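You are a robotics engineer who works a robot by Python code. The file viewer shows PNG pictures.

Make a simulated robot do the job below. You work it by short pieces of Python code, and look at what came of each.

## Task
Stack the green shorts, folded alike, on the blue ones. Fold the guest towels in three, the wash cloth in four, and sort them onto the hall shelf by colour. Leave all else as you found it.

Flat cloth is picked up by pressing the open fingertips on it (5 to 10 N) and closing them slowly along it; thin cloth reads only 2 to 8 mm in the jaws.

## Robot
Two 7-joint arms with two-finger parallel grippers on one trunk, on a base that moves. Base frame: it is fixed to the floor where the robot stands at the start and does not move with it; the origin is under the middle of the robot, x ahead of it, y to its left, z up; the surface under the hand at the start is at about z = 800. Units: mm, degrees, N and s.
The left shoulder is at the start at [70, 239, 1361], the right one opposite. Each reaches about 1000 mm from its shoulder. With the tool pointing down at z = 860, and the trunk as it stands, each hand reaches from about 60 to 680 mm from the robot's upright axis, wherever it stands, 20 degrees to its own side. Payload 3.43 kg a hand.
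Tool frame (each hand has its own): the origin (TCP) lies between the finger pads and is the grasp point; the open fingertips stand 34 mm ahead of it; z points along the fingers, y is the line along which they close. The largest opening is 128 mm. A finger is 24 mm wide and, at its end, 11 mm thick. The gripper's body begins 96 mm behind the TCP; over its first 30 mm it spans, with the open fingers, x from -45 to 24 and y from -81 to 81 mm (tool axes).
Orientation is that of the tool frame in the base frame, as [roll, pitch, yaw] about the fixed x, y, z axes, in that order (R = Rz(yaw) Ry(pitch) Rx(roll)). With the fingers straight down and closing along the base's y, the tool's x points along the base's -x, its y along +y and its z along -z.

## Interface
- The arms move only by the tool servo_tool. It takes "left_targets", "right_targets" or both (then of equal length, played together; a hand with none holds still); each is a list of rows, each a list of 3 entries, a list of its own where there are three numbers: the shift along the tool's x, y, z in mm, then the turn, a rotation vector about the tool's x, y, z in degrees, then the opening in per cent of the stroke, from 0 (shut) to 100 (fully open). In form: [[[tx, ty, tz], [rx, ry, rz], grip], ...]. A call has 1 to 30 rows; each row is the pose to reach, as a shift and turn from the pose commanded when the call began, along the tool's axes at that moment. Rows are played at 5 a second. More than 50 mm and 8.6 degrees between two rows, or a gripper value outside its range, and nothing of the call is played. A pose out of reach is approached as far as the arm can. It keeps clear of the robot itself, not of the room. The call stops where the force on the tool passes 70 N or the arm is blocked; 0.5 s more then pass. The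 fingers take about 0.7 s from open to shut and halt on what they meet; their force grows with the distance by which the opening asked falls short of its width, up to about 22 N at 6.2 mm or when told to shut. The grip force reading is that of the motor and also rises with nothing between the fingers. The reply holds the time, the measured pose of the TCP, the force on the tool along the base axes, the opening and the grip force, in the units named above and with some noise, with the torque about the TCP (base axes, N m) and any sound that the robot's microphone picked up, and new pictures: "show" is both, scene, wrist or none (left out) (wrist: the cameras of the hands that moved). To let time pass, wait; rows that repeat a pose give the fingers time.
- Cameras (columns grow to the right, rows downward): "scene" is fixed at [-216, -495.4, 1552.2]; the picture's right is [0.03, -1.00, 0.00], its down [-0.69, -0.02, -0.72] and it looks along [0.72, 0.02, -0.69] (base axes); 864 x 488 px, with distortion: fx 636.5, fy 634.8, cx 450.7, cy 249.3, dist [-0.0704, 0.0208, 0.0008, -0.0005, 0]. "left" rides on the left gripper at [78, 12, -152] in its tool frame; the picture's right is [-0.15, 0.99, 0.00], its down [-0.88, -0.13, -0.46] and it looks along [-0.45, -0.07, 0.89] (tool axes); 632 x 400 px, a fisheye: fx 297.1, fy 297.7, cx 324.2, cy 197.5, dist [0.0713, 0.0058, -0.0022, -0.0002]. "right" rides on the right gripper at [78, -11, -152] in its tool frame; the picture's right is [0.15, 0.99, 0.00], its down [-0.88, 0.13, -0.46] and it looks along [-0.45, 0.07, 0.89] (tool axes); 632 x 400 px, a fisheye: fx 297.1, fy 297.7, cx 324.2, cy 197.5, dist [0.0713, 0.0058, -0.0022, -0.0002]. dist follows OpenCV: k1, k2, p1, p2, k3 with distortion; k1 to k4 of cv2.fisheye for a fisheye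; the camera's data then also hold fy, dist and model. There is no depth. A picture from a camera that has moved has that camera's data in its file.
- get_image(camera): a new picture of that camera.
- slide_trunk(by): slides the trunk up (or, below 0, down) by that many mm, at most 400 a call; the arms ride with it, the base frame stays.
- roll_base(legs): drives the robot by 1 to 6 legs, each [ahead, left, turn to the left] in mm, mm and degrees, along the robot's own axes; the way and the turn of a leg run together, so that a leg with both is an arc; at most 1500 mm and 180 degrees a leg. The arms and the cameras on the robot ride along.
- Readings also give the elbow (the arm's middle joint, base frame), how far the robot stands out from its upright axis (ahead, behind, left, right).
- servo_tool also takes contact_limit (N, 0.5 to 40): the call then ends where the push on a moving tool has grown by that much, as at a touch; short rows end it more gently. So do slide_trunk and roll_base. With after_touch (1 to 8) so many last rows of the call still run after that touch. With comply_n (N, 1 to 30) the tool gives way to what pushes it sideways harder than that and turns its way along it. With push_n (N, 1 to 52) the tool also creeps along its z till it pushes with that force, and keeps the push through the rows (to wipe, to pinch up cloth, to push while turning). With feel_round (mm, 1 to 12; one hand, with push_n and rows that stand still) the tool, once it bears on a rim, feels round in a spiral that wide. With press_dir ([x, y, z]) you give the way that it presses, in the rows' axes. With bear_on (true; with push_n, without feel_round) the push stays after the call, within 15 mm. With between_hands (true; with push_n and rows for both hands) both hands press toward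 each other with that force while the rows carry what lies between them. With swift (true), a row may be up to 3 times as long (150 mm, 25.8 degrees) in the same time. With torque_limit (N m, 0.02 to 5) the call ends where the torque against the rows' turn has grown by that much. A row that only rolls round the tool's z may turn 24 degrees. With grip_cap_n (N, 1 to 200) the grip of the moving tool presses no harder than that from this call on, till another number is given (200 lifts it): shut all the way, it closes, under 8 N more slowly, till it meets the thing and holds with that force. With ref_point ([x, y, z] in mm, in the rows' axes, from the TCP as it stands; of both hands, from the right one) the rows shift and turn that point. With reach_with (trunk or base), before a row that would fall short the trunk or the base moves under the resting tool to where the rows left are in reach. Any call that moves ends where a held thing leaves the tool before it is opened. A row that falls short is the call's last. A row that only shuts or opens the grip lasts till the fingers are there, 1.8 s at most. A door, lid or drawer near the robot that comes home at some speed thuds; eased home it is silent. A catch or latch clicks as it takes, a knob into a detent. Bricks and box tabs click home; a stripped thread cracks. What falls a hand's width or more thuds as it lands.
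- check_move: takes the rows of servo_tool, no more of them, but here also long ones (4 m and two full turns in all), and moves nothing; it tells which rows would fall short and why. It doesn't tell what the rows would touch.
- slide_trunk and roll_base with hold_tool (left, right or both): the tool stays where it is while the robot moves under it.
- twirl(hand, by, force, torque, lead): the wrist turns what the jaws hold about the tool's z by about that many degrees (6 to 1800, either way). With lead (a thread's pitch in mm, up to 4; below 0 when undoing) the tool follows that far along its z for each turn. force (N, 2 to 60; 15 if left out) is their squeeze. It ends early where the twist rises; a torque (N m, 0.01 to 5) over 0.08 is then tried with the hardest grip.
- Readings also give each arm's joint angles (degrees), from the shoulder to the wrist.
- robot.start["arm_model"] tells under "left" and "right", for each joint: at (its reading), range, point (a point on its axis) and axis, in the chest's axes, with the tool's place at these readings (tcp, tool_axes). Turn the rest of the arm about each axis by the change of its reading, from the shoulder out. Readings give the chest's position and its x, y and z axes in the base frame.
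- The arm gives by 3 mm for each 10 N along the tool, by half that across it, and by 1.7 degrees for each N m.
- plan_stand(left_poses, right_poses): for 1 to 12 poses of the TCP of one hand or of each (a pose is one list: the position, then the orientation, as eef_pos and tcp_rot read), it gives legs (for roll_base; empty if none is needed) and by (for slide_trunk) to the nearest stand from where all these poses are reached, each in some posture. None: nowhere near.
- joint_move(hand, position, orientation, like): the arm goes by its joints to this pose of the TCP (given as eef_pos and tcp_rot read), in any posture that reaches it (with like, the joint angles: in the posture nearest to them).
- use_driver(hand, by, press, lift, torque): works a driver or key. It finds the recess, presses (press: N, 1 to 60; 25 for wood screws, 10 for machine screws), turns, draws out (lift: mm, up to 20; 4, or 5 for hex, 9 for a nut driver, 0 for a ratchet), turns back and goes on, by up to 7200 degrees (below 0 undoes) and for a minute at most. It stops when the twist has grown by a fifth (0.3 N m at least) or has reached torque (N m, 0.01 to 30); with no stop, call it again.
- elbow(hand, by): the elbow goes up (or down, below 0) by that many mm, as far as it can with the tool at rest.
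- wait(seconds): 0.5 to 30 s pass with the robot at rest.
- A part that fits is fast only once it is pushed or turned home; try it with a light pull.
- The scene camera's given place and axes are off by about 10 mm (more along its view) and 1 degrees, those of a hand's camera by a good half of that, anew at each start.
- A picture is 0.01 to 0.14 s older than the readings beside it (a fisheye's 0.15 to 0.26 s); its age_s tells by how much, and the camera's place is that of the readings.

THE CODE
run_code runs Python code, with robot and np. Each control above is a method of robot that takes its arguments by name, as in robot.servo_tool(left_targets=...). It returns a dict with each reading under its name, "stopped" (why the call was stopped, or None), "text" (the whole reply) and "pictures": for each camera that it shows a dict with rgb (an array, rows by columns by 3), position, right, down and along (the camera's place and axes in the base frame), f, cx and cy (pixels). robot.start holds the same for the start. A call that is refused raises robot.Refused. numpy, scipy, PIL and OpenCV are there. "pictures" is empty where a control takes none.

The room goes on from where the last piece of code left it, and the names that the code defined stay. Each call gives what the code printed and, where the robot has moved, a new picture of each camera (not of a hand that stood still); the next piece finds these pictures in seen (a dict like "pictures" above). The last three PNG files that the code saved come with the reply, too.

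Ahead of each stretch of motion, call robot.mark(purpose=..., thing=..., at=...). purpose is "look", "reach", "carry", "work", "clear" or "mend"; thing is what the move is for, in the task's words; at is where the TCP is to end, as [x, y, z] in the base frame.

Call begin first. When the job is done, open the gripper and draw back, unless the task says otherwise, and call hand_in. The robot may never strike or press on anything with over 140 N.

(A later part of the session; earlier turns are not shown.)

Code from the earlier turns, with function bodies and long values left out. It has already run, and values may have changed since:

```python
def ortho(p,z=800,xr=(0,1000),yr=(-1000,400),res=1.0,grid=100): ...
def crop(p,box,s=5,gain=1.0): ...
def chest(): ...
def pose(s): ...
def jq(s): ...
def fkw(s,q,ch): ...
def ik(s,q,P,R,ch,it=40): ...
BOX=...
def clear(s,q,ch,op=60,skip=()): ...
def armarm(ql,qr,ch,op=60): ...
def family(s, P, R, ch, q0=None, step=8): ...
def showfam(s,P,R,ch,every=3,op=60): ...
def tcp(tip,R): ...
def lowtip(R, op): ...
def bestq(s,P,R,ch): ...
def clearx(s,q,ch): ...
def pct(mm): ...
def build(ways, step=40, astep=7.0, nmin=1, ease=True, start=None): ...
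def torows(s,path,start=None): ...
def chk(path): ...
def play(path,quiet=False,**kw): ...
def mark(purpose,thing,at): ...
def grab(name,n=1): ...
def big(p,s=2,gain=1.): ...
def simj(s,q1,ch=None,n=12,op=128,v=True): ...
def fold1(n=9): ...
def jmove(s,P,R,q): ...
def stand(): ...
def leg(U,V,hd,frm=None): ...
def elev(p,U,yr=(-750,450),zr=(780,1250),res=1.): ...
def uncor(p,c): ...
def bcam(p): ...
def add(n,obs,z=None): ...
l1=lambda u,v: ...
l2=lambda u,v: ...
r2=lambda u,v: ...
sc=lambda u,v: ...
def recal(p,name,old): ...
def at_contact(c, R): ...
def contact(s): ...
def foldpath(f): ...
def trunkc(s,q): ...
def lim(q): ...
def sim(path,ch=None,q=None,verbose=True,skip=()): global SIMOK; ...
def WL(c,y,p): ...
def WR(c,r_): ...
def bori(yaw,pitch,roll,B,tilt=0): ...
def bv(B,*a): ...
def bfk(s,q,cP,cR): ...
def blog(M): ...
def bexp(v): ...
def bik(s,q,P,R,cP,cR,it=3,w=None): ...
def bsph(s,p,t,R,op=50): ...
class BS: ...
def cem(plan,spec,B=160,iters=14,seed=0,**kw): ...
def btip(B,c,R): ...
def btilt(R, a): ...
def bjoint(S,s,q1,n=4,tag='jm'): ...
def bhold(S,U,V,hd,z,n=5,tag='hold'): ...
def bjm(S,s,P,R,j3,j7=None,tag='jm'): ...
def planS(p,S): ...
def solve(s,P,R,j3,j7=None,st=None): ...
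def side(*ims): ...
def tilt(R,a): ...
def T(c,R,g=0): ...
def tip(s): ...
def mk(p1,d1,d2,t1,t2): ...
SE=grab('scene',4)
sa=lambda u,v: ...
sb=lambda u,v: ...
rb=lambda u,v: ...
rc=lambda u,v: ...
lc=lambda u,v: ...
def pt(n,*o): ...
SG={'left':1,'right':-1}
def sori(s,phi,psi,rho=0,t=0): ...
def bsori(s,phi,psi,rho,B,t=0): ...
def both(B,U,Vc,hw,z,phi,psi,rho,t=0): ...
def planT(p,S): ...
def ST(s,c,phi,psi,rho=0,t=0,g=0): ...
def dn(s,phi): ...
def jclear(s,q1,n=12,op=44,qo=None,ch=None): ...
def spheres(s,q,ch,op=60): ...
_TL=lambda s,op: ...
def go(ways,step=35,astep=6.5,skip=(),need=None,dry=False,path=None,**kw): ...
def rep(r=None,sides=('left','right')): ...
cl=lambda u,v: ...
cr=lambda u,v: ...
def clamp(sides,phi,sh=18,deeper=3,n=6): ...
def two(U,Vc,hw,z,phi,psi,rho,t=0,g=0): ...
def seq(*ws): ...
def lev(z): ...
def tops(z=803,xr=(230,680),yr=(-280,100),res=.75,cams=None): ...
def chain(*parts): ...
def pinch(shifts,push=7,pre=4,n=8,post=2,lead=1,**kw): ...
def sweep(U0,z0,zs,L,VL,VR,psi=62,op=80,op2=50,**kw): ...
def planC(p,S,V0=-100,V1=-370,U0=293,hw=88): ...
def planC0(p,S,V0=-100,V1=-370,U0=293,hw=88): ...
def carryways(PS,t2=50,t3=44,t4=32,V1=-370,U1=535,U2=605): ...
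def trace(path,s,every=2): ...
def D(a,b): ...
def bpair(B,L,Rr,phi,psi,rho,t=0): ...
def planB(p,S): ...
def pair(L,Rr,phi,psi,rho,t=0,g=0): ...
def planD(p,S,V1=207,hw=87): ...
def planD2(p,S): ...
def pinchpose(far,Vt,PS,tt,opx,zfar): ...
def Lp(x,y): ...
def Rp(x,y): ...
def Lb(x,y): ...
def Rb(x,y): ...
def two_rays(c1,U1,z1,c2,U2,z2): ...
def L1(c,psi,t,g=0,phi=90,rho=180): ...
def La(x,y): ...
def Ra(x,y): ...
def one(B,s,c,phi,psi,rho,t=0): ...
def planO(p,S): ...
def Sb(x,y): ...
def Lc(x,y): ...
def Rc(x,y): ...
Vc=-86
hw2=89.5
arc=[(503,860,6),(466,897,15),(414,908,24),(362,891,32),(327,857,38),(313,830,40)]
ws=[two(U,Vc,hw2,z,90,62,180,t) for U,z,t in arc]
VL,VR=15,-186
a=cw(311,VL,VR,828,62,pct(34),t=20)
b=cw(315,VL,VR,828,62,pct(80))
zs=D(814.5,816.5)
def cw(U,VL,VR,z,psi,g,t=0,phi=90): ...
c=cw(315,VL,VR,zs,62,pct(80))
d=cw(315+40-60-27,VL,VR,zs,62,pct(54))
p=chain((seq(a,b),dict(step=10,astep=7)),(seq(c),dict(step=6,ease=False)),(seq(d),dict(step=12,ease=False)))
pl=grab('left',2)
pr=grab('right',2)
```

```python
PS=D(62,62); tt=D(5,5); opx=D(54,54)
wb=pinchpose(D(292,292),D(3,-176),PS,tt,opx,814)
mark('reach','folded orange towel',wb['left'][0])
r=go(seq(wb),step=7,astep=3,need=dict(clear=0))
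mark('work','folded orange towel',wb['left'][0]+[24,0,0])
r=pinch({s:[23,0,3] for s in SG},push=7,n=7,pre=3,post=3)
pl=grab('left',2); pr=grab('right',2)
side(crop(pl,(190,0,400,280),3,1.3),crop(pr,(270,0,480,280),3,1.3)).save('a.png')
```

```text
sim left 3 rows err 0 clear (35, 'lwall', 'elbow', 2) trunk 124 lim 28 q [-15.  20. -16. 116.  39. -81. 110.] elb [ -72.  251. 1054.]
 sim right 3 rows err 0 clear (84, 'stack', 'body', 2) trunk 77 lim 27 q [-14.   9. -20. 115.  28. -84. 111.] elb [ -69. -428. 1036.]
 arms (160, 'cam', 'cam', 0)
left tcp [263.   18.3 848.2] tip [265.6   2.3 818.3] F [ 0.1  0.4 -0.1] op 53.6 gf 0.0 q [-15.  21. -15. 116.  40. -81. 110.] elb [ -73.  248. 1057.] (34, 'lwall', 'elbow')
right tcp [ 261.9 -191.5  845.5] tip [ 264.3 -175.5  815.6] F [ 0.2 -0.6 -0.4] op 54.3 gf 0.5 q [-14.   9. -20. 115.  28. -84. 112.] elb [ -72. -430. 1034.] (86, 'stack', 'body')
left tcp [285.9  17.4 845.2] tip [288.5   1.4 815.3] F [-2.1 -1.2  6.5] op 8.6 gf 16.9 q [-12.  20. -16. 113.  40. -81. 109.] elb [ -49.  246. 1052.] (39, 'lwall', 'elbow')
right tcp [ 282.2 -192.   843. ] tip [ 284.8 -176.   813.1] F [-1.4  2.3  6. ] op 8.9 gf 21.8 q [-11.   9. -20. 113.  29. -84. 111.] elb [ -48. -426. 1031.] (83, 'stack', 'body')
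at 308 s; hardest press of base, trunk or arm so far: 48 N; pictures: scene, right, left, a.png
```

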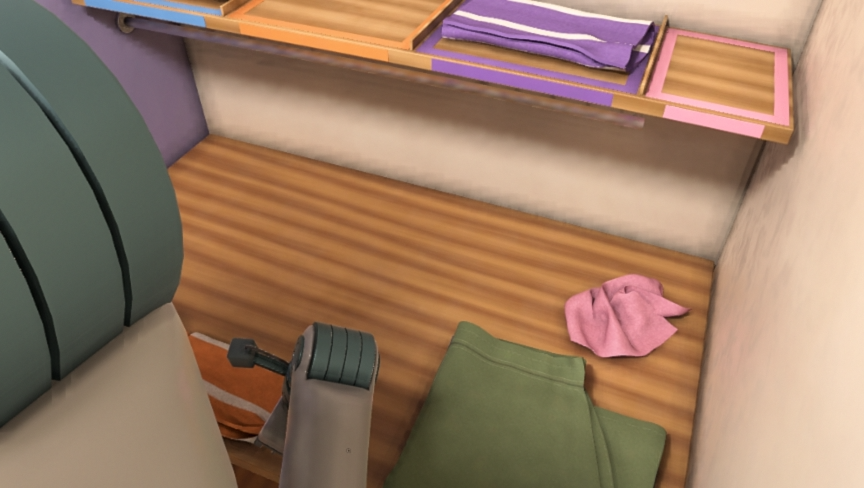

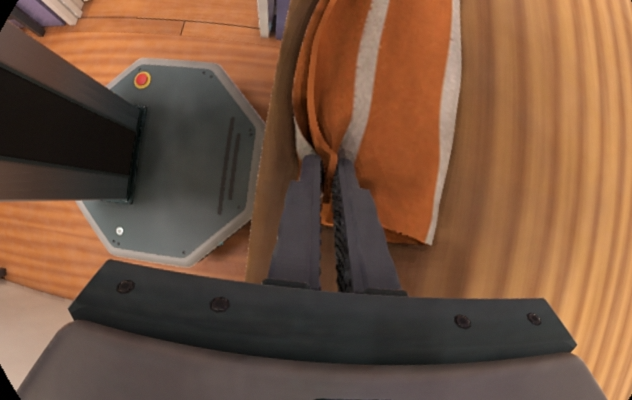

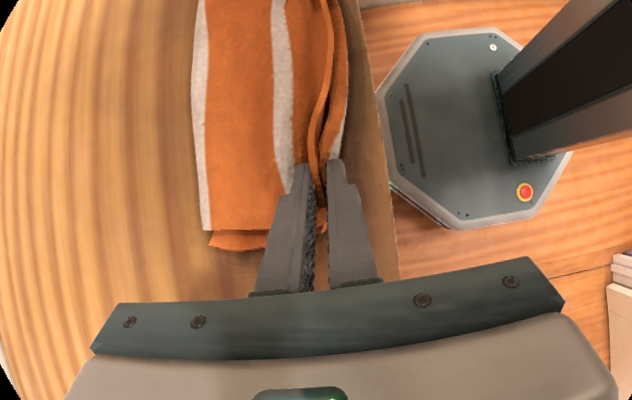

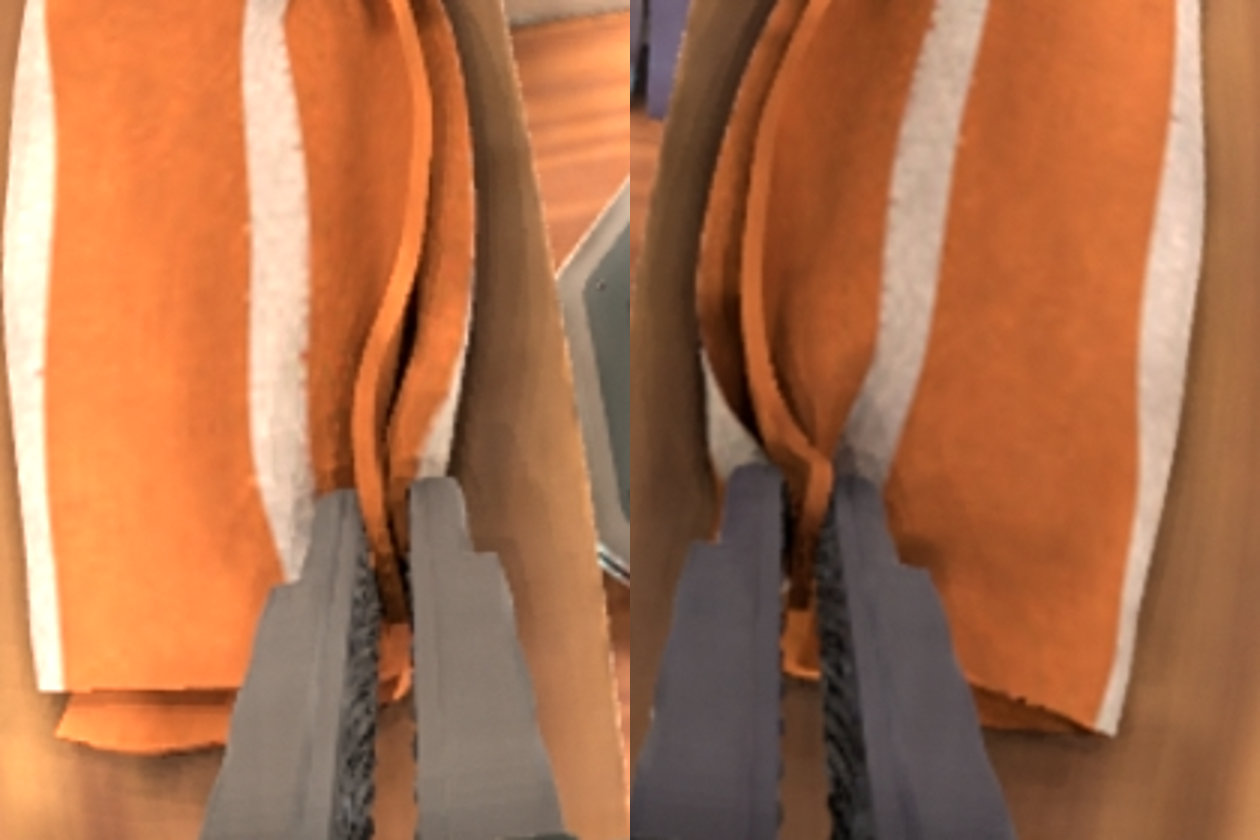

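```python
PS=D(62,62); Vt=D(2,-176)
wa=pinchpose(D(277,275),Vt,PS,D(6,6),D(9,9),812); wa={s:(wa[s][0],wa[s][1],0) for s in SG}
wb=pinchpose(D(276,275),Vt,PS,D(6,6),D(40,40),812)
wc=pinchpose(D(275,275),Vt,PS,D(9,9),D(58,58),813)
mark('mend','folded orange towel',wc['left'][0])
r=go(None,path=chain((seq(wa),dict(step=6)),(seq(wb,wc),dict(step=5,ease=False))),need=dict(clear=-5))
pl=grab('left',2); pr=grab('right',2)
tops(810,(180,420),(-260,90),.5,cams=(pl,pr))
```

```text
sim left 10 rows err 0 clear (34, 'lwall', 'elbow', 9) trunk 123 lim 26 q [-19.  21. -15. 118.  36. -75. 108.] elb [-106.  252. 1061.]
 sim right 10 rows err 0 clear (80, 'stack', 'body', 0) trunk 77 lim 27 q [-18.  10. -20. 117.  26. -78. 109.] elb [-103. -432. 1042.]
 arms (159, 'cam', 'cam', 0)
left tcp [241.2  19.5 841.2] tip [246.1   3.7 811.5] F [0.7 0.5 1.9] op 58.4 gf 0.6 q [-20.  20. -15. 118.  36. -74. 107.] elb [-107.  249. 1064.] (35, 'lwall', 'elbow')
right tcp [ 243.  -191.4  842.8] tip [ 247.6 -175.5  813.1] F [ 0.7 -0.5  0.5] op 58.4 gf 0.8 q [-18.   9. -20. 117.  25. -79. 110.] elb [-102. -432. 1042.] (84, 'stack', 'body')
at 311 s; hardest press of base, trunk or arm so far: 48 N; pictures: scene, right, left, a.png
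```

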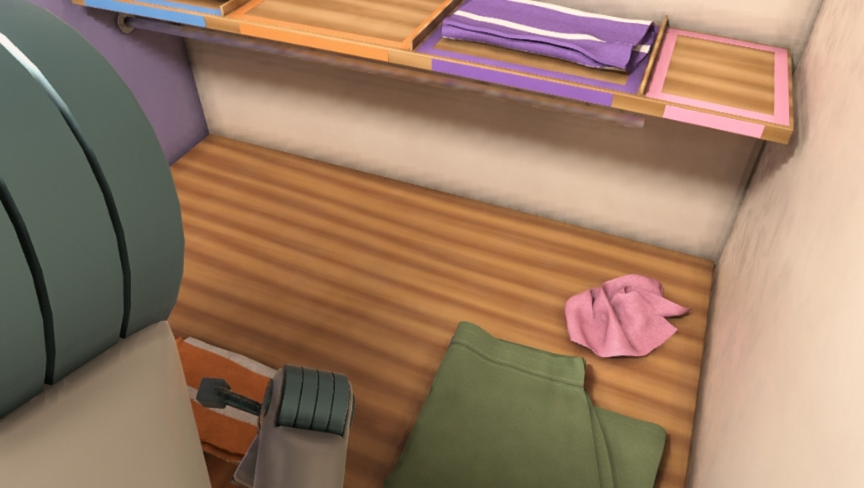

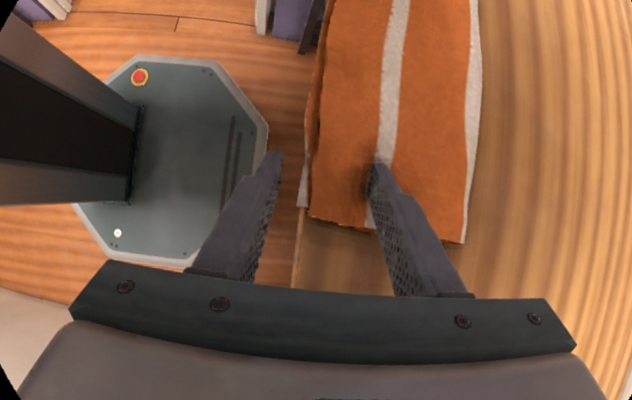

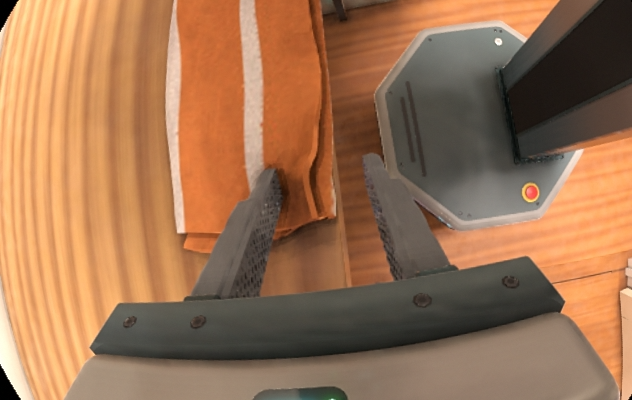

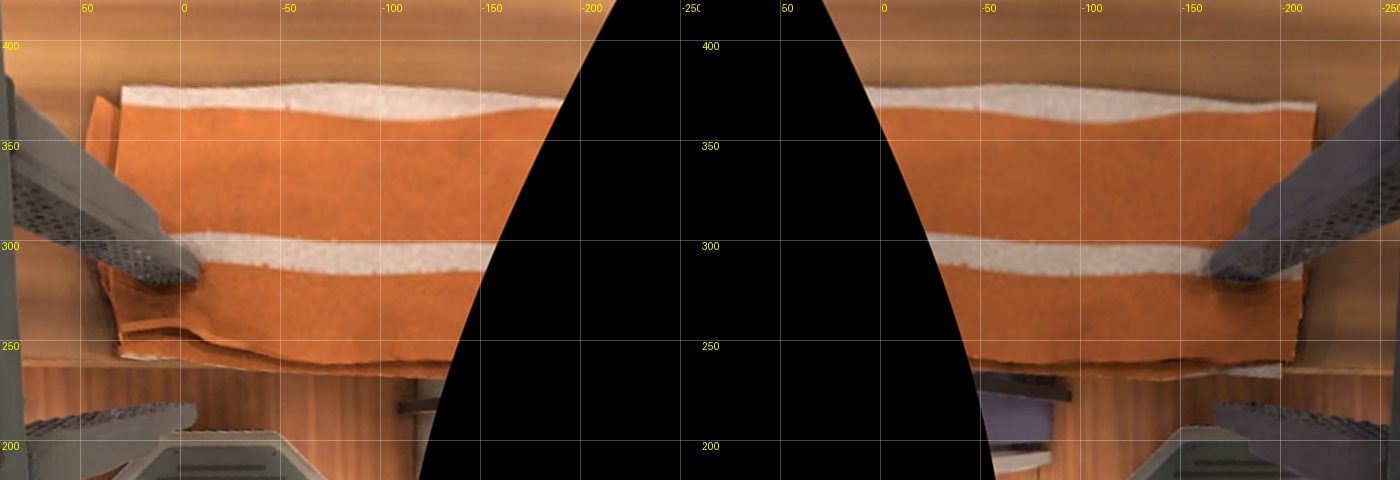

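```python
mark('mend','folded orange towel',pose('left')[0]+[26,0,0])
r=pinch({s:[26,0,3.8] for s in SG},push=7.5,n=7,pre=3,post=3)
pl=grab('left',2); pr=grab('right',2)
side(crop(pl,(190,0,400,280),3,1.3),crop(pr,(270,0,480,280),3,1.3)).save('a.png')
```

```text
left tcp [266.6  18.4 842.4] tip [271.3   2.2 812.9] F [-2.5 -1.6  6.9] op 11.5 gf 21.9 q [-16.  20. -15. 116.  38. -76. 107.] elb [ -81.  249. 1056.] (37, 'lwall', 'elbow')
right tcp [ 267.8 -191.8  842.7] tip [ 272.4 -175.6  813.2] F [-2.3  1.3  6.4] op 10.9 gf 22.0 q [-15.   9. -20. 115.  26. -79. 109.] elb [ -79. -426. 1035.] (80, 'stack', 'body')
at 314 s; hardest press of base, trunk or arm so far: 48 N; pictures: scene, right, left, a.png
```

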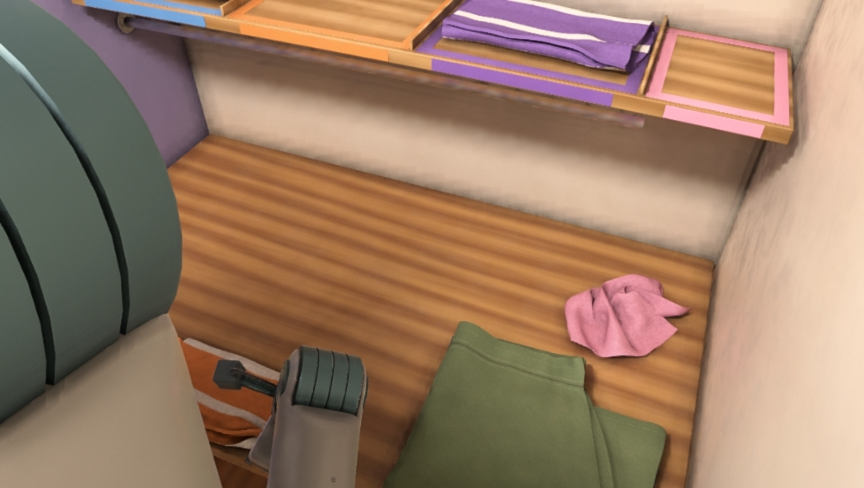

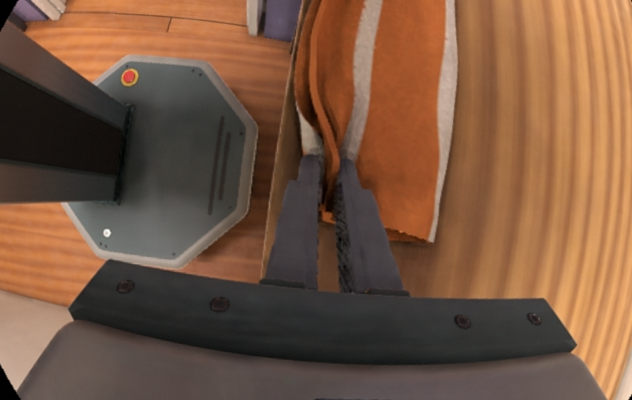

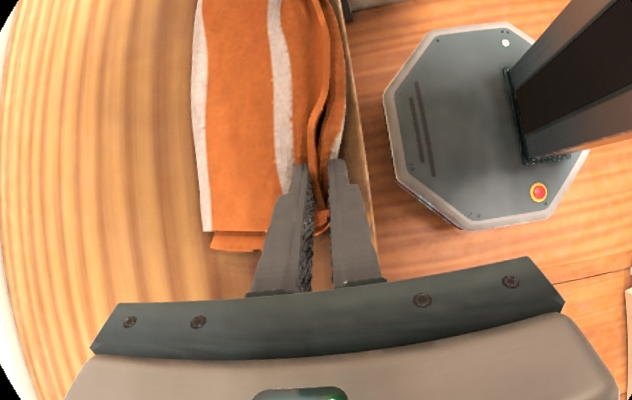

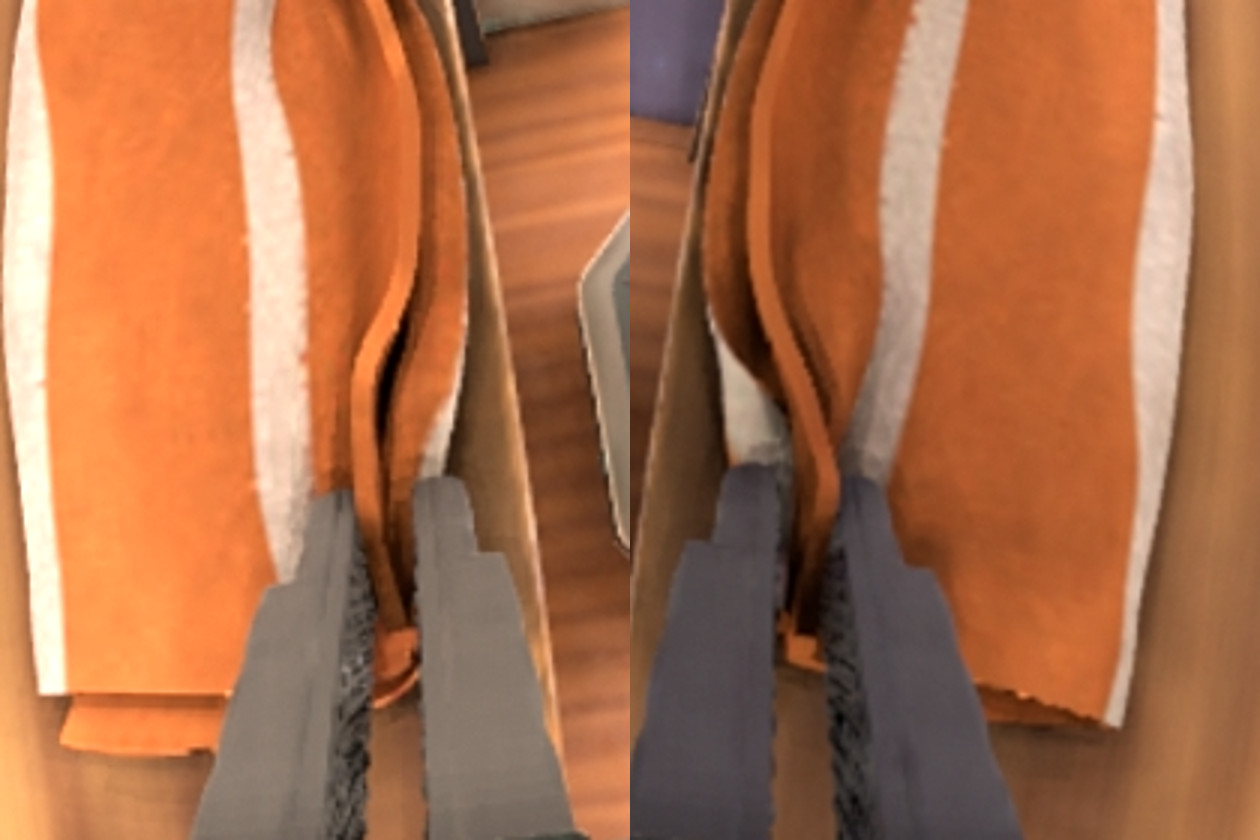

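```python
BOX.pop('rail',None); BOX['rail']=([724,-525,1090],[764,370,1116])
hw=89; V1=-83
def ocarry(P1,Vm):
    a=[two(300,-92,hw,900,90,D(64,62),180,16),two(420,Vm,hw,1010,90,P1,180,30),two(530,Vm,hw,1140,90,P1,180,44),two(580,Vm+10,hw,1285,90,P1,180,57),two(690,V1-5,hw,1335,90,P1,180,54),two(808,V1,hw,1315,90,P1,180,44)]
    b=[two(790,V1,hw,1287,90,P1,180,40),two(763,V1,hw,1256,90,P1,180,35),two(735,V1,hw,1226,90,P1,180,31),two(710,V1,hw,1208,90,P1,180,29)]
    return a,b
for P1,Vm in((D(62,62),-100),(D(68,58),-110),(D(72,56),-120)):
    a,b=ocarry(P1,Vm); p=chain((seq(*a),dict(step=42)),(seq(*b),dict(step=18))); print(P1,Vm); sim(p,skip=('shelf','back'))
```

```text
{'left': 62, 'right': 62} -100
 sim left 30 rows err 0 clear (29, 'casing', 'elbow', 6) trunk 123 lim 12 q [ 50.  13. -14.  88.  45. -97. 109.] elb [ 337.  201. 1208.]
 sim right 30 rows err 0 clear (90, 'bar', 'finger', 29) trunk 77 lim 13 q [ 49.   1. -13.  87.  34. -99. 110.] elb [ 344. -372. 1201.]
 arms (152, 'cam', 'cam', 2)
{'left': 68, 'right': 58} -110
 sim left 30 rows err 0 clear (37, 'lwall', 'elbow', 0) trunk 118 lim 10 q [  50.   10.  -14.   90.   37. -101.  110.] elb [ 342.  181. 1207.]
 sim right 30 rows err 0 clear (90, 'bar', 'finger', 29) trunk 77 lim 14 q [ 49.   3. -13.  87.  39. -96. 109.] elb [ 343. -386. 1199.]
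 arms (151, 'cam', 'cam', 2)
{'left': 72, 'right': 56} -120
 sim left 30 rows err 0 clear (36, 'lwall', 'elbow', 1) trunk 111 lim 10 q [  50.    8.  -14.   90.   31. -104.  110.] elb [ 345.  165. 1207.]
 sim right 30 rows err 0 clear (89, 'bar', 'finger', 29) trunk 77 lim 14 q [ 49.   4. -13.  86.  42. -95. 109.] elb [ 342. -394. 1199.]
 arms (144, 'cam', 'cam', 6)
at 314 s; hardest press of base, trunk or arm so far: 48 N; pictures: none, as the robot has not moved
```

```python
P1=D(66,59); Vm=-112
a=[two(305,-94,hw,900,90,D(64,61),180,19),two(425,Vm,hw,1005,90,P1,180,34),two(535,Vm,hw,1135,90,P1,180,48),two(583,Vm+10,hw,1282,90,P1,180,61),two(690,V1-5,hw,1335,90,P1,180,57),two(808,V1,hw,1315,90,P1,180,46)]
b=[two(790,V1,hw,1287,90,P1,180,42),two(763,V1,hw,1256,90,P1,180,37),two(735,V1,hw,1226,90,P1,180,33),two(710,V1,hw,1209,90,P1,180,31)]
p=chain((seq(*a),dict(step=42)),(seq(*b),dict(step=18))); sim(p,skip=('shelf','back'))
if SIMOK['lim']>=13 and SIMOK['clear']>=30:
    mark('carry','folded orange towel',b[-1]['left'][0])
    r=go(seq(*a),step=42,need=dict(lim=13))
    pl=grab('left',3); pr=grab('right',3)
    tops(1187,(600,900),(-270,110),.6,cams=(pl,pr))
    side(elev(pl,828,(-250,90),(1160,1350),.5),elev(pr,828,(-250,90),(1160,1350),.5)).save('b.png')
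```

```text
sim left 30 rows err 0 clear (37, 'lwall', 'elbow', 0) trunk 117 lim 10 q [ 49.  11. -14.  91.  39. -99. 109.] elb [ 336.  187. 1201.]
 sim right 30 rows err 0 clear (90, 'bar', 'finger', 29) trunk 78 lim 13 q [ 48.   3. -13.  88.  38. -96. 109.] elb [ 339. -386. 1194.]
 arms (155, 'cam', 'cam', 2)
at 314 s; hardest press of base, trunk or arm so far: 48 N; pictures: none, as the robot has not moved
```

```python
trace(p,'left',2)
```

```text
0 [276.   1. 834.] [-16.  20. -15. 119.  36. -77. 109.] 25
2 [309.  -6. 907.] [-14.  20. -15. 130.  31. -81. 112.] 14
4 [371. -18. 962.] [ -7.  17. -17. 132.  27. -84. 113.] 12
6 [ 437.  -23. 1017.] [  1.  16. -17. 132.  25. -86. 113.] 12
8 [ 496.  -23. 1078.] [ 10.  15. -16. 131.  26. -87. 112.] 13
10 [ 540.  -23. 1147.] [ 17.  14. -16. 131.  26. -88. 112.] 13
12 [ 563.  -18. 1233.] [ 26.  14. -15. 134.  27. -92. 113.] 10
14 [ 597.  -10. 1297.] [ 34.  14. -13. 131.  29. -93. 112.] 13
16 [ 673.   -0. 1334.] [ 44.  13. -12. 116.  33. -92. 109.] 23
18 [ 749.    4. 1330.] [ 53.  12. -13.  97.  35. -90. 105.] 25
20 [ 808.    6. 1315.] [ 60.  10. -14.  79.  36. -86. 101.] 29
22 [ 793.    6. 1292.] [ 58.  10. -14.  80.  37. -88. 102.] 27
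24 [ 770.    6. 1263.] [ 56.  10. -14.  83.  37. -92. 104.] 23
26 [ 745.    6. 1236.] [ 53.  11. -14.  86.  38. -95. 106.] 20
28 [ 718.    6. 1214.] [ 50.  11. -14.  90.  39. -98. 108.] 17
at 314 s; hardest press of base, trunk or arm so far: 48 N; pictures: none, as the robot has not moved
```

```python
a=[two(318,-94,hw,898,90,D(64,61),180,17),two(445,Vm,hw,1000,90,P1,180,30),two(560,Vm,hw,1130,90,P1,180,43),two(600,Vm+10,hw,1290,90,P1,180,56),two(700,V1-5,hw,1338,90,P1,180,55),two(808,V1,hw,1315,90,P1,180,46)]
p=chain((seq(*a),dict(step=42)),(seq(*b),dict(step=18))); sim(p,skip=('shelf','back'))
if SIMOK['lim']>=13 and SIMOK['clear']>=30:
    mark('carry','folded orange towel',b[-1]['left'][0])
    r=go(seq(*a),step=42,need=dict(lim=13))
    pl=grab('left',3); pr=grab('right',3)
    tops(1187,(600,900),(-270,110),.6,cams=(pl,pr))
    side(elev(pl,828,(-250,90),(1160,1350),.5),elev(pr,828,(-250,90),(1160,1350),.5)).save('b.png')
```

```text
sim left 30 rows err 0 clear (38, 'lwall', 'elbow', 0) trunk 120 lim 15 q [ 49.  11. -14.  91.  39. -99. 109.] elb [ 336.  188. 1201.]
 sim right 30 rows err 0 clear (90, 'bar', 'finger', 29) trunk 78 lim 17 q [ 48.   3. -13.  88.  38. -96. 109.] elb [ 339. -386. 1194.]
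 arms (155, 'cam', 'cam', 2)
 sim left 21 rows err 0 clear (33, 'back', 'finger', 20) trunk 120 lim 15 q [ 60.  10. -14.  79.  36. -86. 101.] elb [ 379.  177. 1269.]
 sim right 21 rows err 0 clear (33, 'back', 'finger', 20) trunk 78 lim 17 q [ 60.   3. -13.  76.  36. -83. 100.] elb [ 384. -379. 1267.]
 arms (155, 'cam', 'cam', 2)
left tcp [ 783.9   17.6 1337.2] tip [ 806.5    4.  1315.6] F [0.5 0.7 0.4] op 8.0 gf 17.0 q [ 59.  10. -13.  83.  35. -88. 102.] elb [ 380.  177. 1262.] (35, 'back', 'finger')
right tcp [ 788.9 -186.3 1334.2] tip [ 810.2 -169.  1314.1] F [ 0.8 -0.1  0.5] op 9.7 gf 21.1 q [ 59.   2. -13.  79.  34. -84. 101.] elb [ 386. -375. 1257.] (31, 'back', 'finger')
at 319 s; hardest press of base, trunk or arm so far: 48 N; pictures: scene, right, left, a.png, b.png
```

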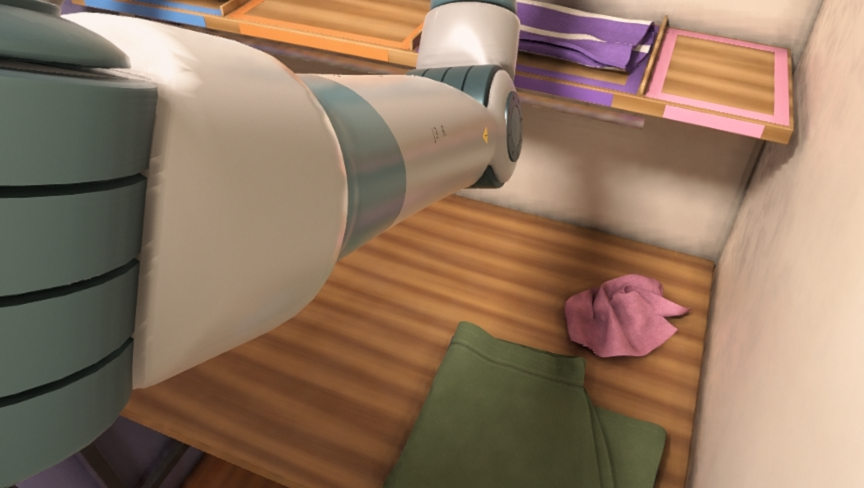

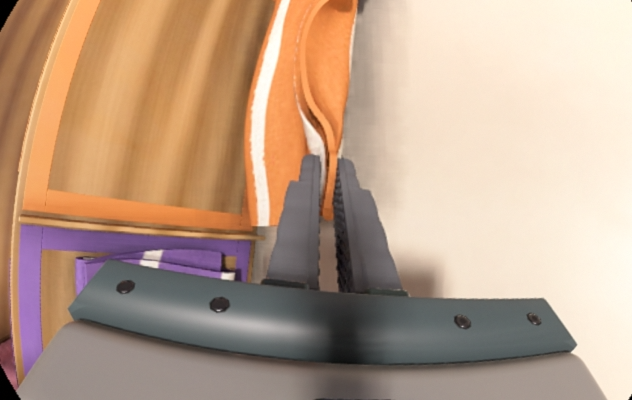

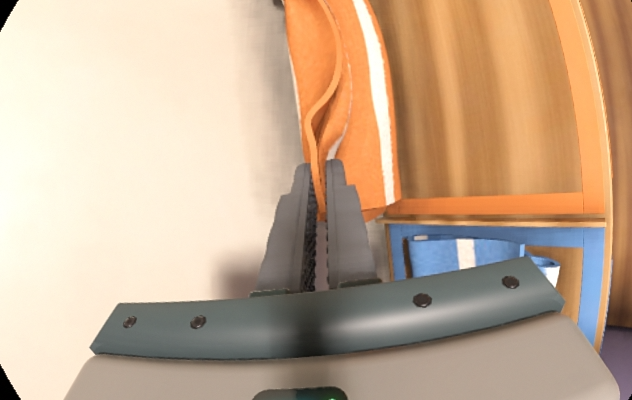

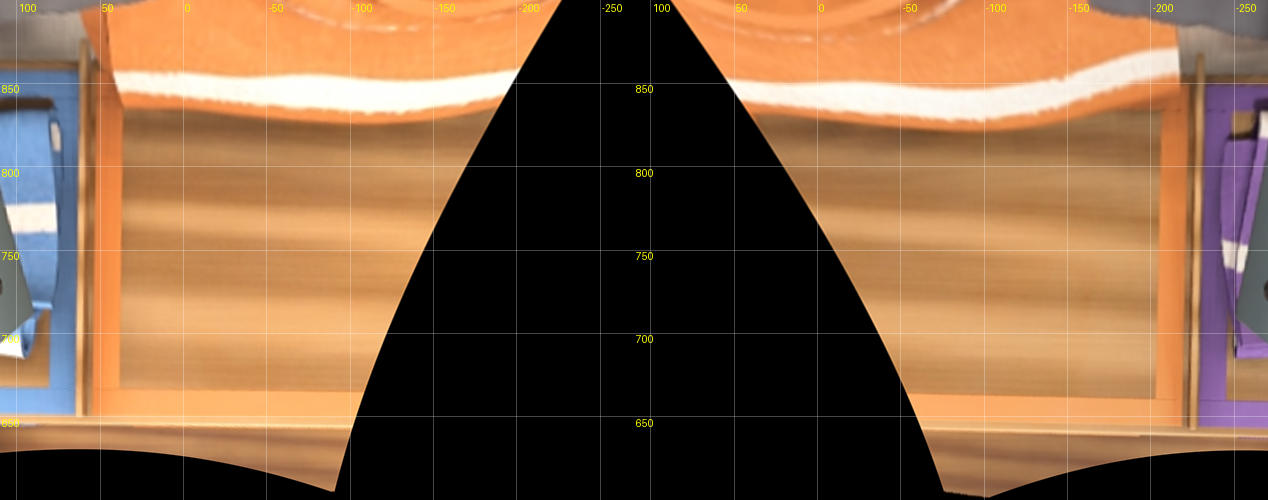

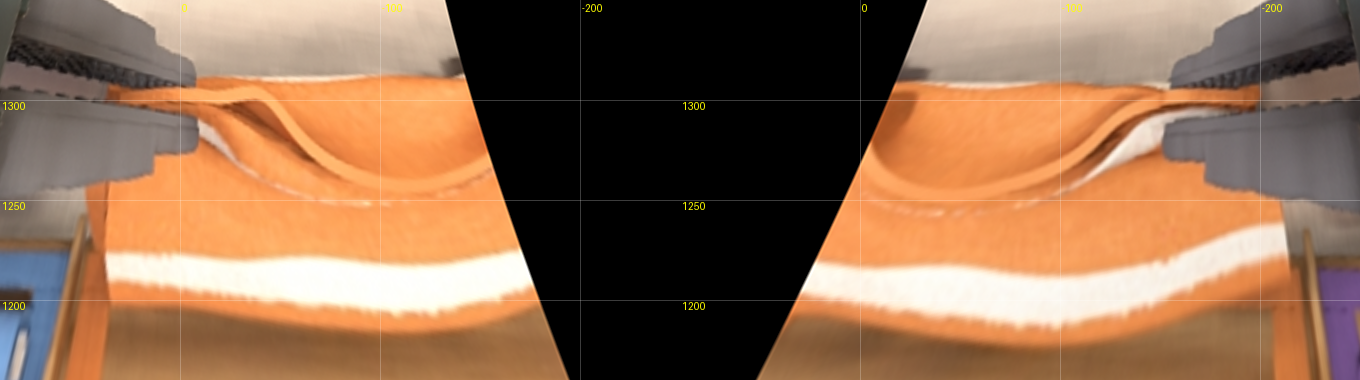

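```python
hw=90.5; V1=-82
b=[two(790,V1,hw,1287,90,P1,180,42),two(763,V1,hw,1256,90,P1,180,37),two(736,V1,hw,1226,90,P1,180,33),two(712,V1,hw,1209,90,P1,180,30)]
mark('carry','folded orange towel',b[-1]['left'][0])
r=go(seq(*b),step=18,need=dict(lim=13,clear=8))
c=[two(700,V1,hw,1215,90,P1,180,30,g=pct(36)),two(676,V1,hw+2,1221,90,P1,180,33,g=pct(38)),two(640,V1,hw+10,1262,90,D(64,58),180,47,g=pct(38))]
p=chain((seq(c[0]),dict(step=4,ease=False)),(seq(*c[1:]),dict(step=16)))
mark('clear','folded orange towel',c[2]['left'][0])
r=go(None,path=p,need=dict(clear=8,lim=12))
pl=grab('left',3); pr=grab('right',3); ps=grab('scene',3)
tops(1202,(620,900),(-270,110),.6,cams=(pl,pr))
```

```text
sim left 9 rows err 0 clear (15, 'shelf', 'finger', 8) trunk 176 lim 14 q [  49.   11.  -13.   91.   39. -101.  109.] elb [ 344.  186. 1199.]
 sim right 9 rows err 0 clear (14, 'shelf', 'finger', 8) trunk 150 lim 18 q [ 48.   3. -12.  89.  37. -97. 109.] elb [ 347. -382. 1192.]
 arms (151, 'cam', 'cam', 0)
left tcp [ 699.3   24.9 1234.4] tip [ 714.8   11.1 1207.5] F [ 0.5 -1.4  1. ] op 8.0 gf 17.0 q [  49.   12.  -13.   92.   40. -100.  109.] elb [ 343.  187. 1200.] (14, 'shelf', 'finger')
right tcp [ 696.2 -190.3 1232.7] tip [ 710.4 -172.7 1207.3] F [-0.1  1.9  0.3] op 9.6 gf 20.6 q [ 48.   3. -13.  90.  38. -98. 110.] elb [ 345. -385. 1191.] (13, 'shelf', 'finger')
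 sim left 12 rows err 0 clear (11, 'shelf', 'finger', 4) trunk 172 lim 12 q [ 39.  15.  -9. 118.  39. -98. 111.] elb [ 290.  217. 1148.]
 sim right 12 rows err 0 clear (11, 'shelf', 'finger', 2) trunk 142 lim 15 q [ 39.   6. -12. 116.  35. -96. 111.] elb [ 298. -406. 1140.]
 arms (158, 'cam', 'cam', 3)
left tcp [ 617.6   31.1 1282.8] tip [ 639.7   16.  1261.8] F [-0.5  0.7  0.3] op 37.3 gf 0.1 q [ 39.  15.  -8. 118.  40. -99. 111.] elb [ 287.  217. 1148.] (57, 'shelf', 'finger')
right tcp [ 617.9 -200.8 1281.7] tip [ 639.  -182.9 1261.9] F [-0.1  0.5  0. ] op 37.5 gf 0.1 q [ 39.   6. -12. 116.  34. -97. 111.] elb [ 298. -406. 1141.] (58, 'shelf', 'finger')
at 325 s; hardest press of base, trunk or arm so far: 48 N; pictures: scene, right, left, a.png
```

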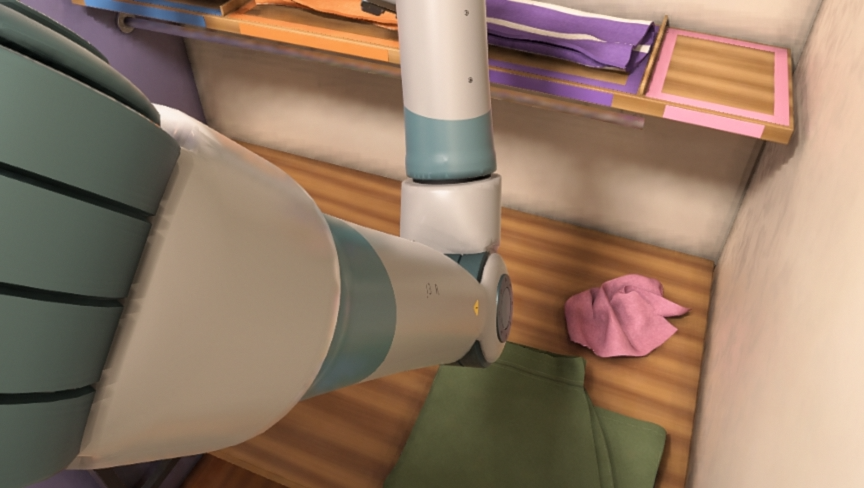

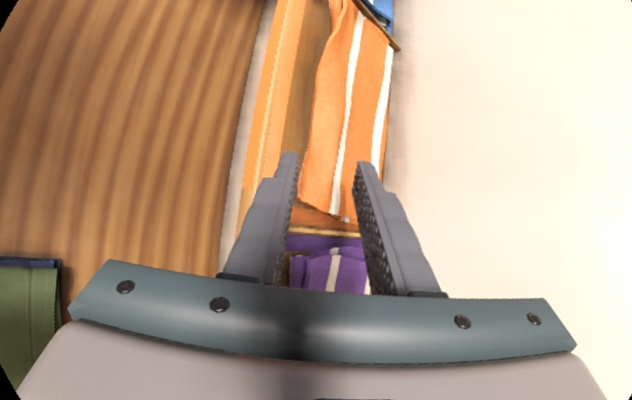

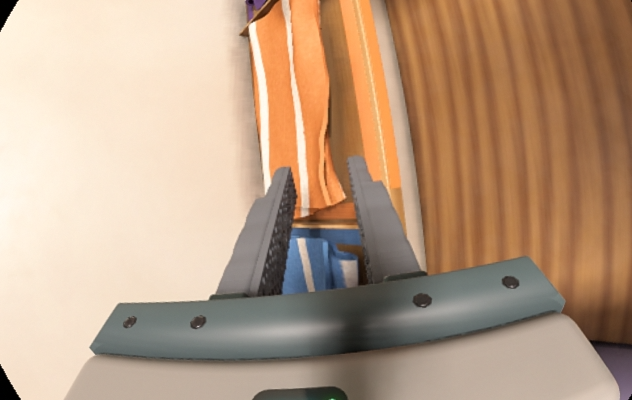

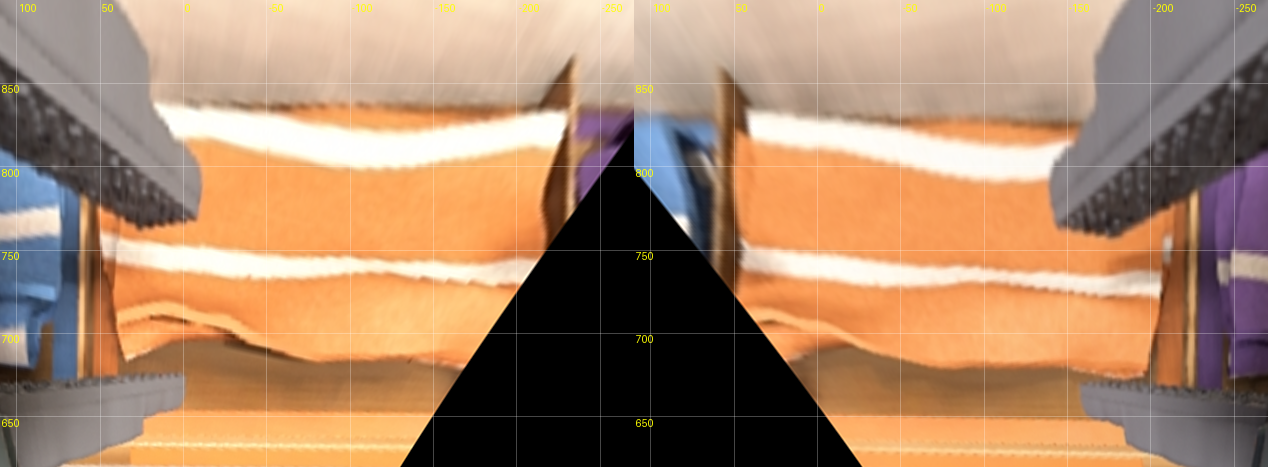

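```python
ortho(SE,803,(540,780),(-700,-450),.3,25).save('a.png')
BOX['heap']=([600,-600,790],[750,-480,845])
def planW(p,S):
    B=S.B
    S.go(3,'out',left=one(B,'left',(p['UL1'],p['VL1'],p['zL1']),p['fL1'],p['sL1'],p['rL1'],p['tL1']),right=one(B,'right',(p['UR1'],p['VR1'],p['zR1']),p['fR1'],p['sR1'],180,p['tR1']))
    S.go(4,'mid',left=one(B,'left',(p['UL2'],p['VL2'],p['zL2']),p['fL2'],p['sL2'],p['rL2'],0),right=one(B,'right',(p['UR2'],p['VR2'],p['zR2']),p['fR2'],p['sR2'],180,p['tR2']))
    S.go(4,'hover',left=one(B,'left',(470,50,1000),60,15,0),right=one(B,'right',(645,-622,850),-35,p['sp'],0))
    S.go(2,'pinch',right=one(B,'right',(657,-632,812),-35,p['sp'],0))
    S.go(3,'up',right=one(B,'right',(610,-540,1000),p['f3'],p['s3'],0))
    S.go(3,'up2',right=one(B,'right',(570,-350,1170),p['f4'],p['s4'],0))
    S.go(3,'hang',right=one(B,'right',(570,-170,1230),p['f5'],15,0))
    S.cost+=abs(p['f5']-60)*.01+abs(p['sp']-56)*.05
specW=dict(UL1=(540,610),VL1=(-10,60),zL1=(1150,1260),fL1=(60,95),sL1=(20,60),rL1=(130,178),tL1=(15,50),UL2=(440,560),VL2=(0,80),zL2=(1000,1130),fL2=(50,80),sL2=(5,35),rL2=(50,110),
 UR1=(560,605),VR1=(-330,-200),zR1=(1150,1260),fR1=(70,130),sR1=(55,100),tR1=(30,70),UR2=(520,620),VR2=(-560,-400),zR2=(950,1100),fR2=(90,150),sR2=(75,125),tR2=(5,50),sp=(50,62),f3=(-35,10),s3=(15,55),f4=(0,50),s4=(5,35),f5=(30,75))
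bp=cem(planW,specW,B=200,iters=20,seed=1)
```

```text
score 2.86 {'UL1': 593, 'VL1': -10, 'zL1': 1176, 'fL1': 82, 'sL1': 22, 'rL1': 170, 'tL1': 23, 'UL2': 444, 'VL2': 7, 'zL2': 1015, 'fL2': 75, 'sL2': 6, 'rL2': 88, 'UR1': 603, 'VR1': -325, 'zR1': 1174, 'fR1': 87, 'sR1': 55, 'tR1': 70, 'UR2': 610, 'VR2': -497, 'zR2': 997, 'fR2': 150, 'sR2': 123, 'tR2': 50, 'sp': 59, 'f3': -15, 's3': 23, 'f4': 3, 's4': 5, 'f5': 31}
out     l q[ 27  11   6  96  79 -91  91] e[ 226  202 1094] a72 h28 t146 l23 | r q[ 10  19   3 118  56 -58  78] e[ 107 -506 1062] a97 h73 t138 l25 aa398 r14
mid     l q[  1  10  13  94  93 -88   6] e[  45  192 1032] a61 h113 t103 l27 | r q[ -3   4   5 101 -27 -22  54] e[  18 -394 1026] a136 h73 t71 l26 aa403 r14
hover   l q[ -4  10  15 103  82 -76 -73] e[  12  200 1032] a52 h96 t103 l33 | r q[ 23  23  -8  69   6 -66  38] e[ 194 -525 1104] a78 h33 t164 l37 aa479 r14
pinch   l q[ -4  10  15 103  82 -76 -73] e[  12  200 1032] a52 h96 t103 l33 | r q[ 26  21  -9  58   5 -58  37] e[ 214 -516 1111] a85 h18 t165 l30 aa477 r14
up      l q[ -4  10  15 103  82 -76 -73] e[  12  200 1032] a52 h96 t103 l33 | r q[  0  26  -9 106 -14 -45  43] e[  42 -548 1068] a56 h103 t148 l37 aa483 r14
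up2     l q[ -4  10  15 103  82 -76 -73] e[  12  200 1032] a52 h96 t103 l33 | r q[  0  22 -18 129 -20 -44  38] e[  34 -518 1054] a86 h125 t133 l14 aa398 r14
hang    l q[ -4  10  15 103  82 -76 -73] e[  12  200 1032] a52 h96 t103 l33 | r q[ 25  27 -37 132  12 -60  28] e[ 195 -541 1112] a62 h114 t172 l11 aa347 r14
{'arm': 52, 'hand': 18, 'trunk': 71, 'lim': 11, 'arms': 280, 'reach': 15}
at 325 s; hardest press of base, trunk or arm so far: 48 N; pictures: a.png
```

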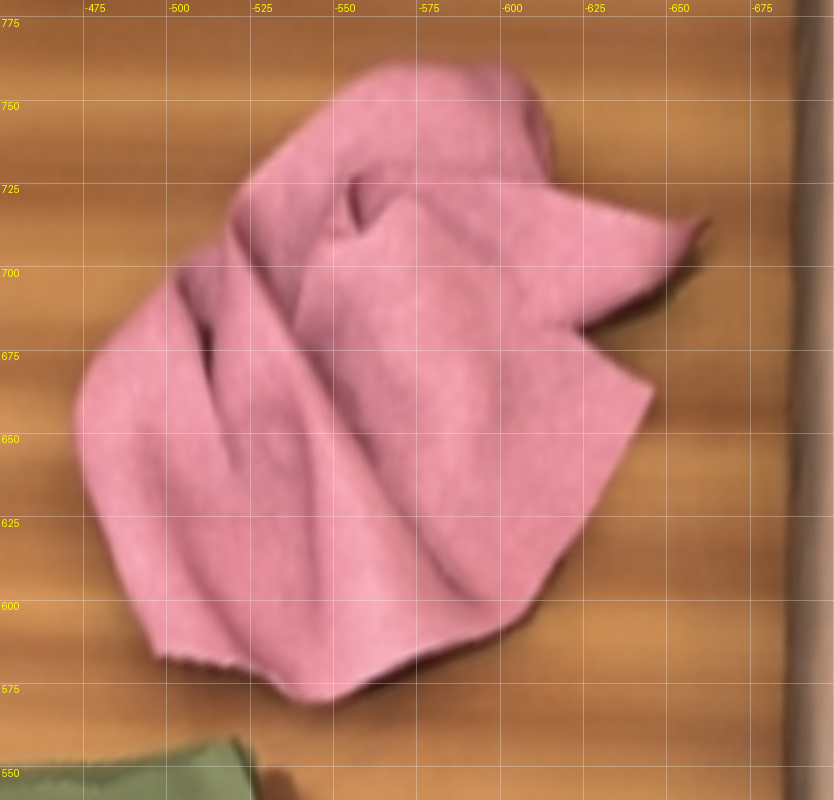

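```python
def planW(p,S):
    B=S.B
    S.go(3,'out',left=one(B,'left',(590,0,1180),82,24,168,25),right=one(B,'right',(595,-320,1180),p['fR1'],p['sR1'],180,p['tR1']))
    S.go(4,'mid',left=one(B,'left',(470,10,1030),73,8,85,0),right=one(B,'right',(p['UR2'],p['VR2'],p['zR2']),p['fR2'],p['sR2'],180,p['tR2']))
    S.go(4,'hover',left=one(B,'left',(480,20,990),58,15,0),right=one(B,'right',(645,-622,850),-30,57,0))
    S.go(2,'pinch',right=one(B,'right',(657,-632,812),-30,57,0))
    S.skip=('heap',)
    S.go(3,'up',right=one(B,'right',(610,-540,1000),p['f3'],p['s3'],0))
    S.go(3,'up2',right=one(B,'right',(585,p['V4'],1170),p['f4'],p['s4'],0))
    S.go(3,'hang',right=one(B,'right',(590,p['V5'],1230),p['f5'],p['s5'],0))
    S.go(3,'lgrasp',left=one(B,'left',(590,p['V5']+40,960),55,20,0))
    Vc=-120
    S.go(4,'spread',**both(B,500,Vc,115,1095,D(p['fl6'],p['fr6']),D(p['s6'],p['s6']),0))
    S.go(3,'touch',**both(B,385,Vc,115,1060,D(p['fl7'],p['fr7']),D(p['s6'],p['s6']),0))
    S.go(3,'lay',**both(B,255,Vc,115,945,D(p['fl8'],p['fr8']),D(p['s8'],p['s8']),0))
    S.go(3,'fold',**both(B,365,Vc,115,825,D(p['fl9'],p['fr9']),D(p['s9'],p['s9']),p['r9']))
    S.cost+=abs(p['f5']-60)*.005+(90-p['fl9'])*.01+(90-p['fr9'])*.01+abs(p['r9']-20)*.02+(45-p['s6'])*.01+(-150-p['V5'])*.003
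specW=dict(fR1=(70,130),sR1=(50,100),tR1=(30,70),UR2=(540,620),VR2=(-560,-400),zR2=(950,1100),fR2=(90,160),sR2=(75,130),tR2=(5,55),f3=(-35,30),s3=(15,55),V4=(-450,-300),f4=(0,60),s4=(0,35),V5=(-280,-150),f5=(25,75),s5=(0,25),
 fl6=(50,90),fr6=(45,90),s6=(15,50),fl7=(55,95),fr7=(50,95),fl8=(60,100),fr8=(60,100),s8=(25,55),fl9=(65,95),fr9=(65,95),s9=(42,60),r9=(0,30))
bp=cem(planW,specW,B=200,iters=22,seed=1)
```

```text
score 9.17 {'fR1': 84, 'sR1': 50, 'tR1': 44, 'UR2': 541, 'VR2': -559, 'zR2': 954, 'fR2': 160, 'sR2': 81, 'tR2': 55, 'f3': -7, 's3': 55, 'V4': -302, 'f4': 57, 's4': 35, 'V5': -156, 'f5': 74, 's5': 24, 'fl6': 53, 'fr6': 87, 's6': 16, 'fl7': 92, 'fr7': 94, 'fl8': 100, 'fr8': 99, 's8': 54, 'fl9': 89, 'fr9': 94, 's9': 60, 'r9': 22}
out     l q[ 26  13   6  98  78 -91  89] e[ 222  213 1095] a61 h40 t149 l24 | r q[ 22  16   7 115  57 -88  98] e[ 190 -489 1087] a115 h66 t147 l26 aa406 r14
mid     l q[  3  11  11  96  91 -85   7] e[  61  201 1036] a60 h113 t110 l30 | r q[ -4  37  -2 108  31 -53  32] e[  12 -624 1113] a-20 h35 t182 l36 aa523 r14
hover   l q[ -4   9  11 103  79 -70 -73] e[   9  188 1030] a78 h130 t97 l32 | r q[ 22  26 -12  71   9 -62  37] e[ 181 -544 1106] a59 h28 t170 l39 aa482 r14
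pinch   l q[ -4   9  11 103  79 -70 -73] e[   9  188 1030] a78 h130 t97 l32 | r q[ 25  24 -13  60   9 -54  35] e[ 200 -533 1111] a71 h17 t169 l31 aa478 r14
up      l q[ -4   9  11 103  79 -70 -73] e[   9  188 1030] a78 h130 t97 l32 | r q[ 17  35 -13 103  25 -79  25] e[ 143 -606 1127] a-2 h64 t191 l36 aa511 r14
up2     l q[ -4   9  11 103  79 -70 -73] e[   9  188 1030] a78 h130 t97 l32 | r q[ 29  40 -20 111  74 -68 -22] e[ 196 -631 1177] a-26 h50 t213 l32 aa439 r14
hang    l q[ -4   9  11 103  79 -70 -73] e[   9  188 1030] a78 h130 t97 l32 | r q[ 39  27 -26 103  83 -69 -33] e[ 272 -544 1170] a59 h66 t192 l40 aa371 r14
lgrasp  l q[  9  -2  -1  89  59 -60 -67] e[ 107   98 1036] a170 h120 t71 l20 | r q[ 39  27 -26 103  83 -69 -33] e[ 272 -544 1170] a59 h66 t192 l40 aa262 r14
spread  l q[  0   7   9 119  66 -73 -50] e[  38  169 1028] a100 h150 t91 l24 | r q[ 20  32 -19  94 105 -74 -71] e[ 163 -580 1119] a23 h63 t183 l41 aa316 r14
touch   l q[  4  20   2 105  95 -94 -71] e[  66  262 1054] a5 h125 t140 l21 | r q[  8  35 -18 104 107 -75 -76] e[  85 -605 1108] a0 h155 t181 l39 aa345 r14
lay     l q[ -7  26 -15 128  59 -97 -62] e[  -6  297 1064] a-11 h166 t148 l15 | r q[  3  42 -36 128  63 -77 -49] e[  50 -637 1126] a-32 h151 t185 l15 aa282 r14
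fold    l q[  0  15 -14 103  43 -89 -48] e[  37  219 1037] a50 h122 t115 l25 | r q[  9  29 -36 101  55 -75 -39] e[  94 -557 1081] a47 h52 t160 l39 aa262 r14
{'arm': -36, 'hand': 17, 'trunk': 71, 'lim': 16, 'arms': 252, 'reach': 15}
at 325 s; hardest press of base, trunk or arm so far: 48 N; pictures: none, as the robot has not moved
```

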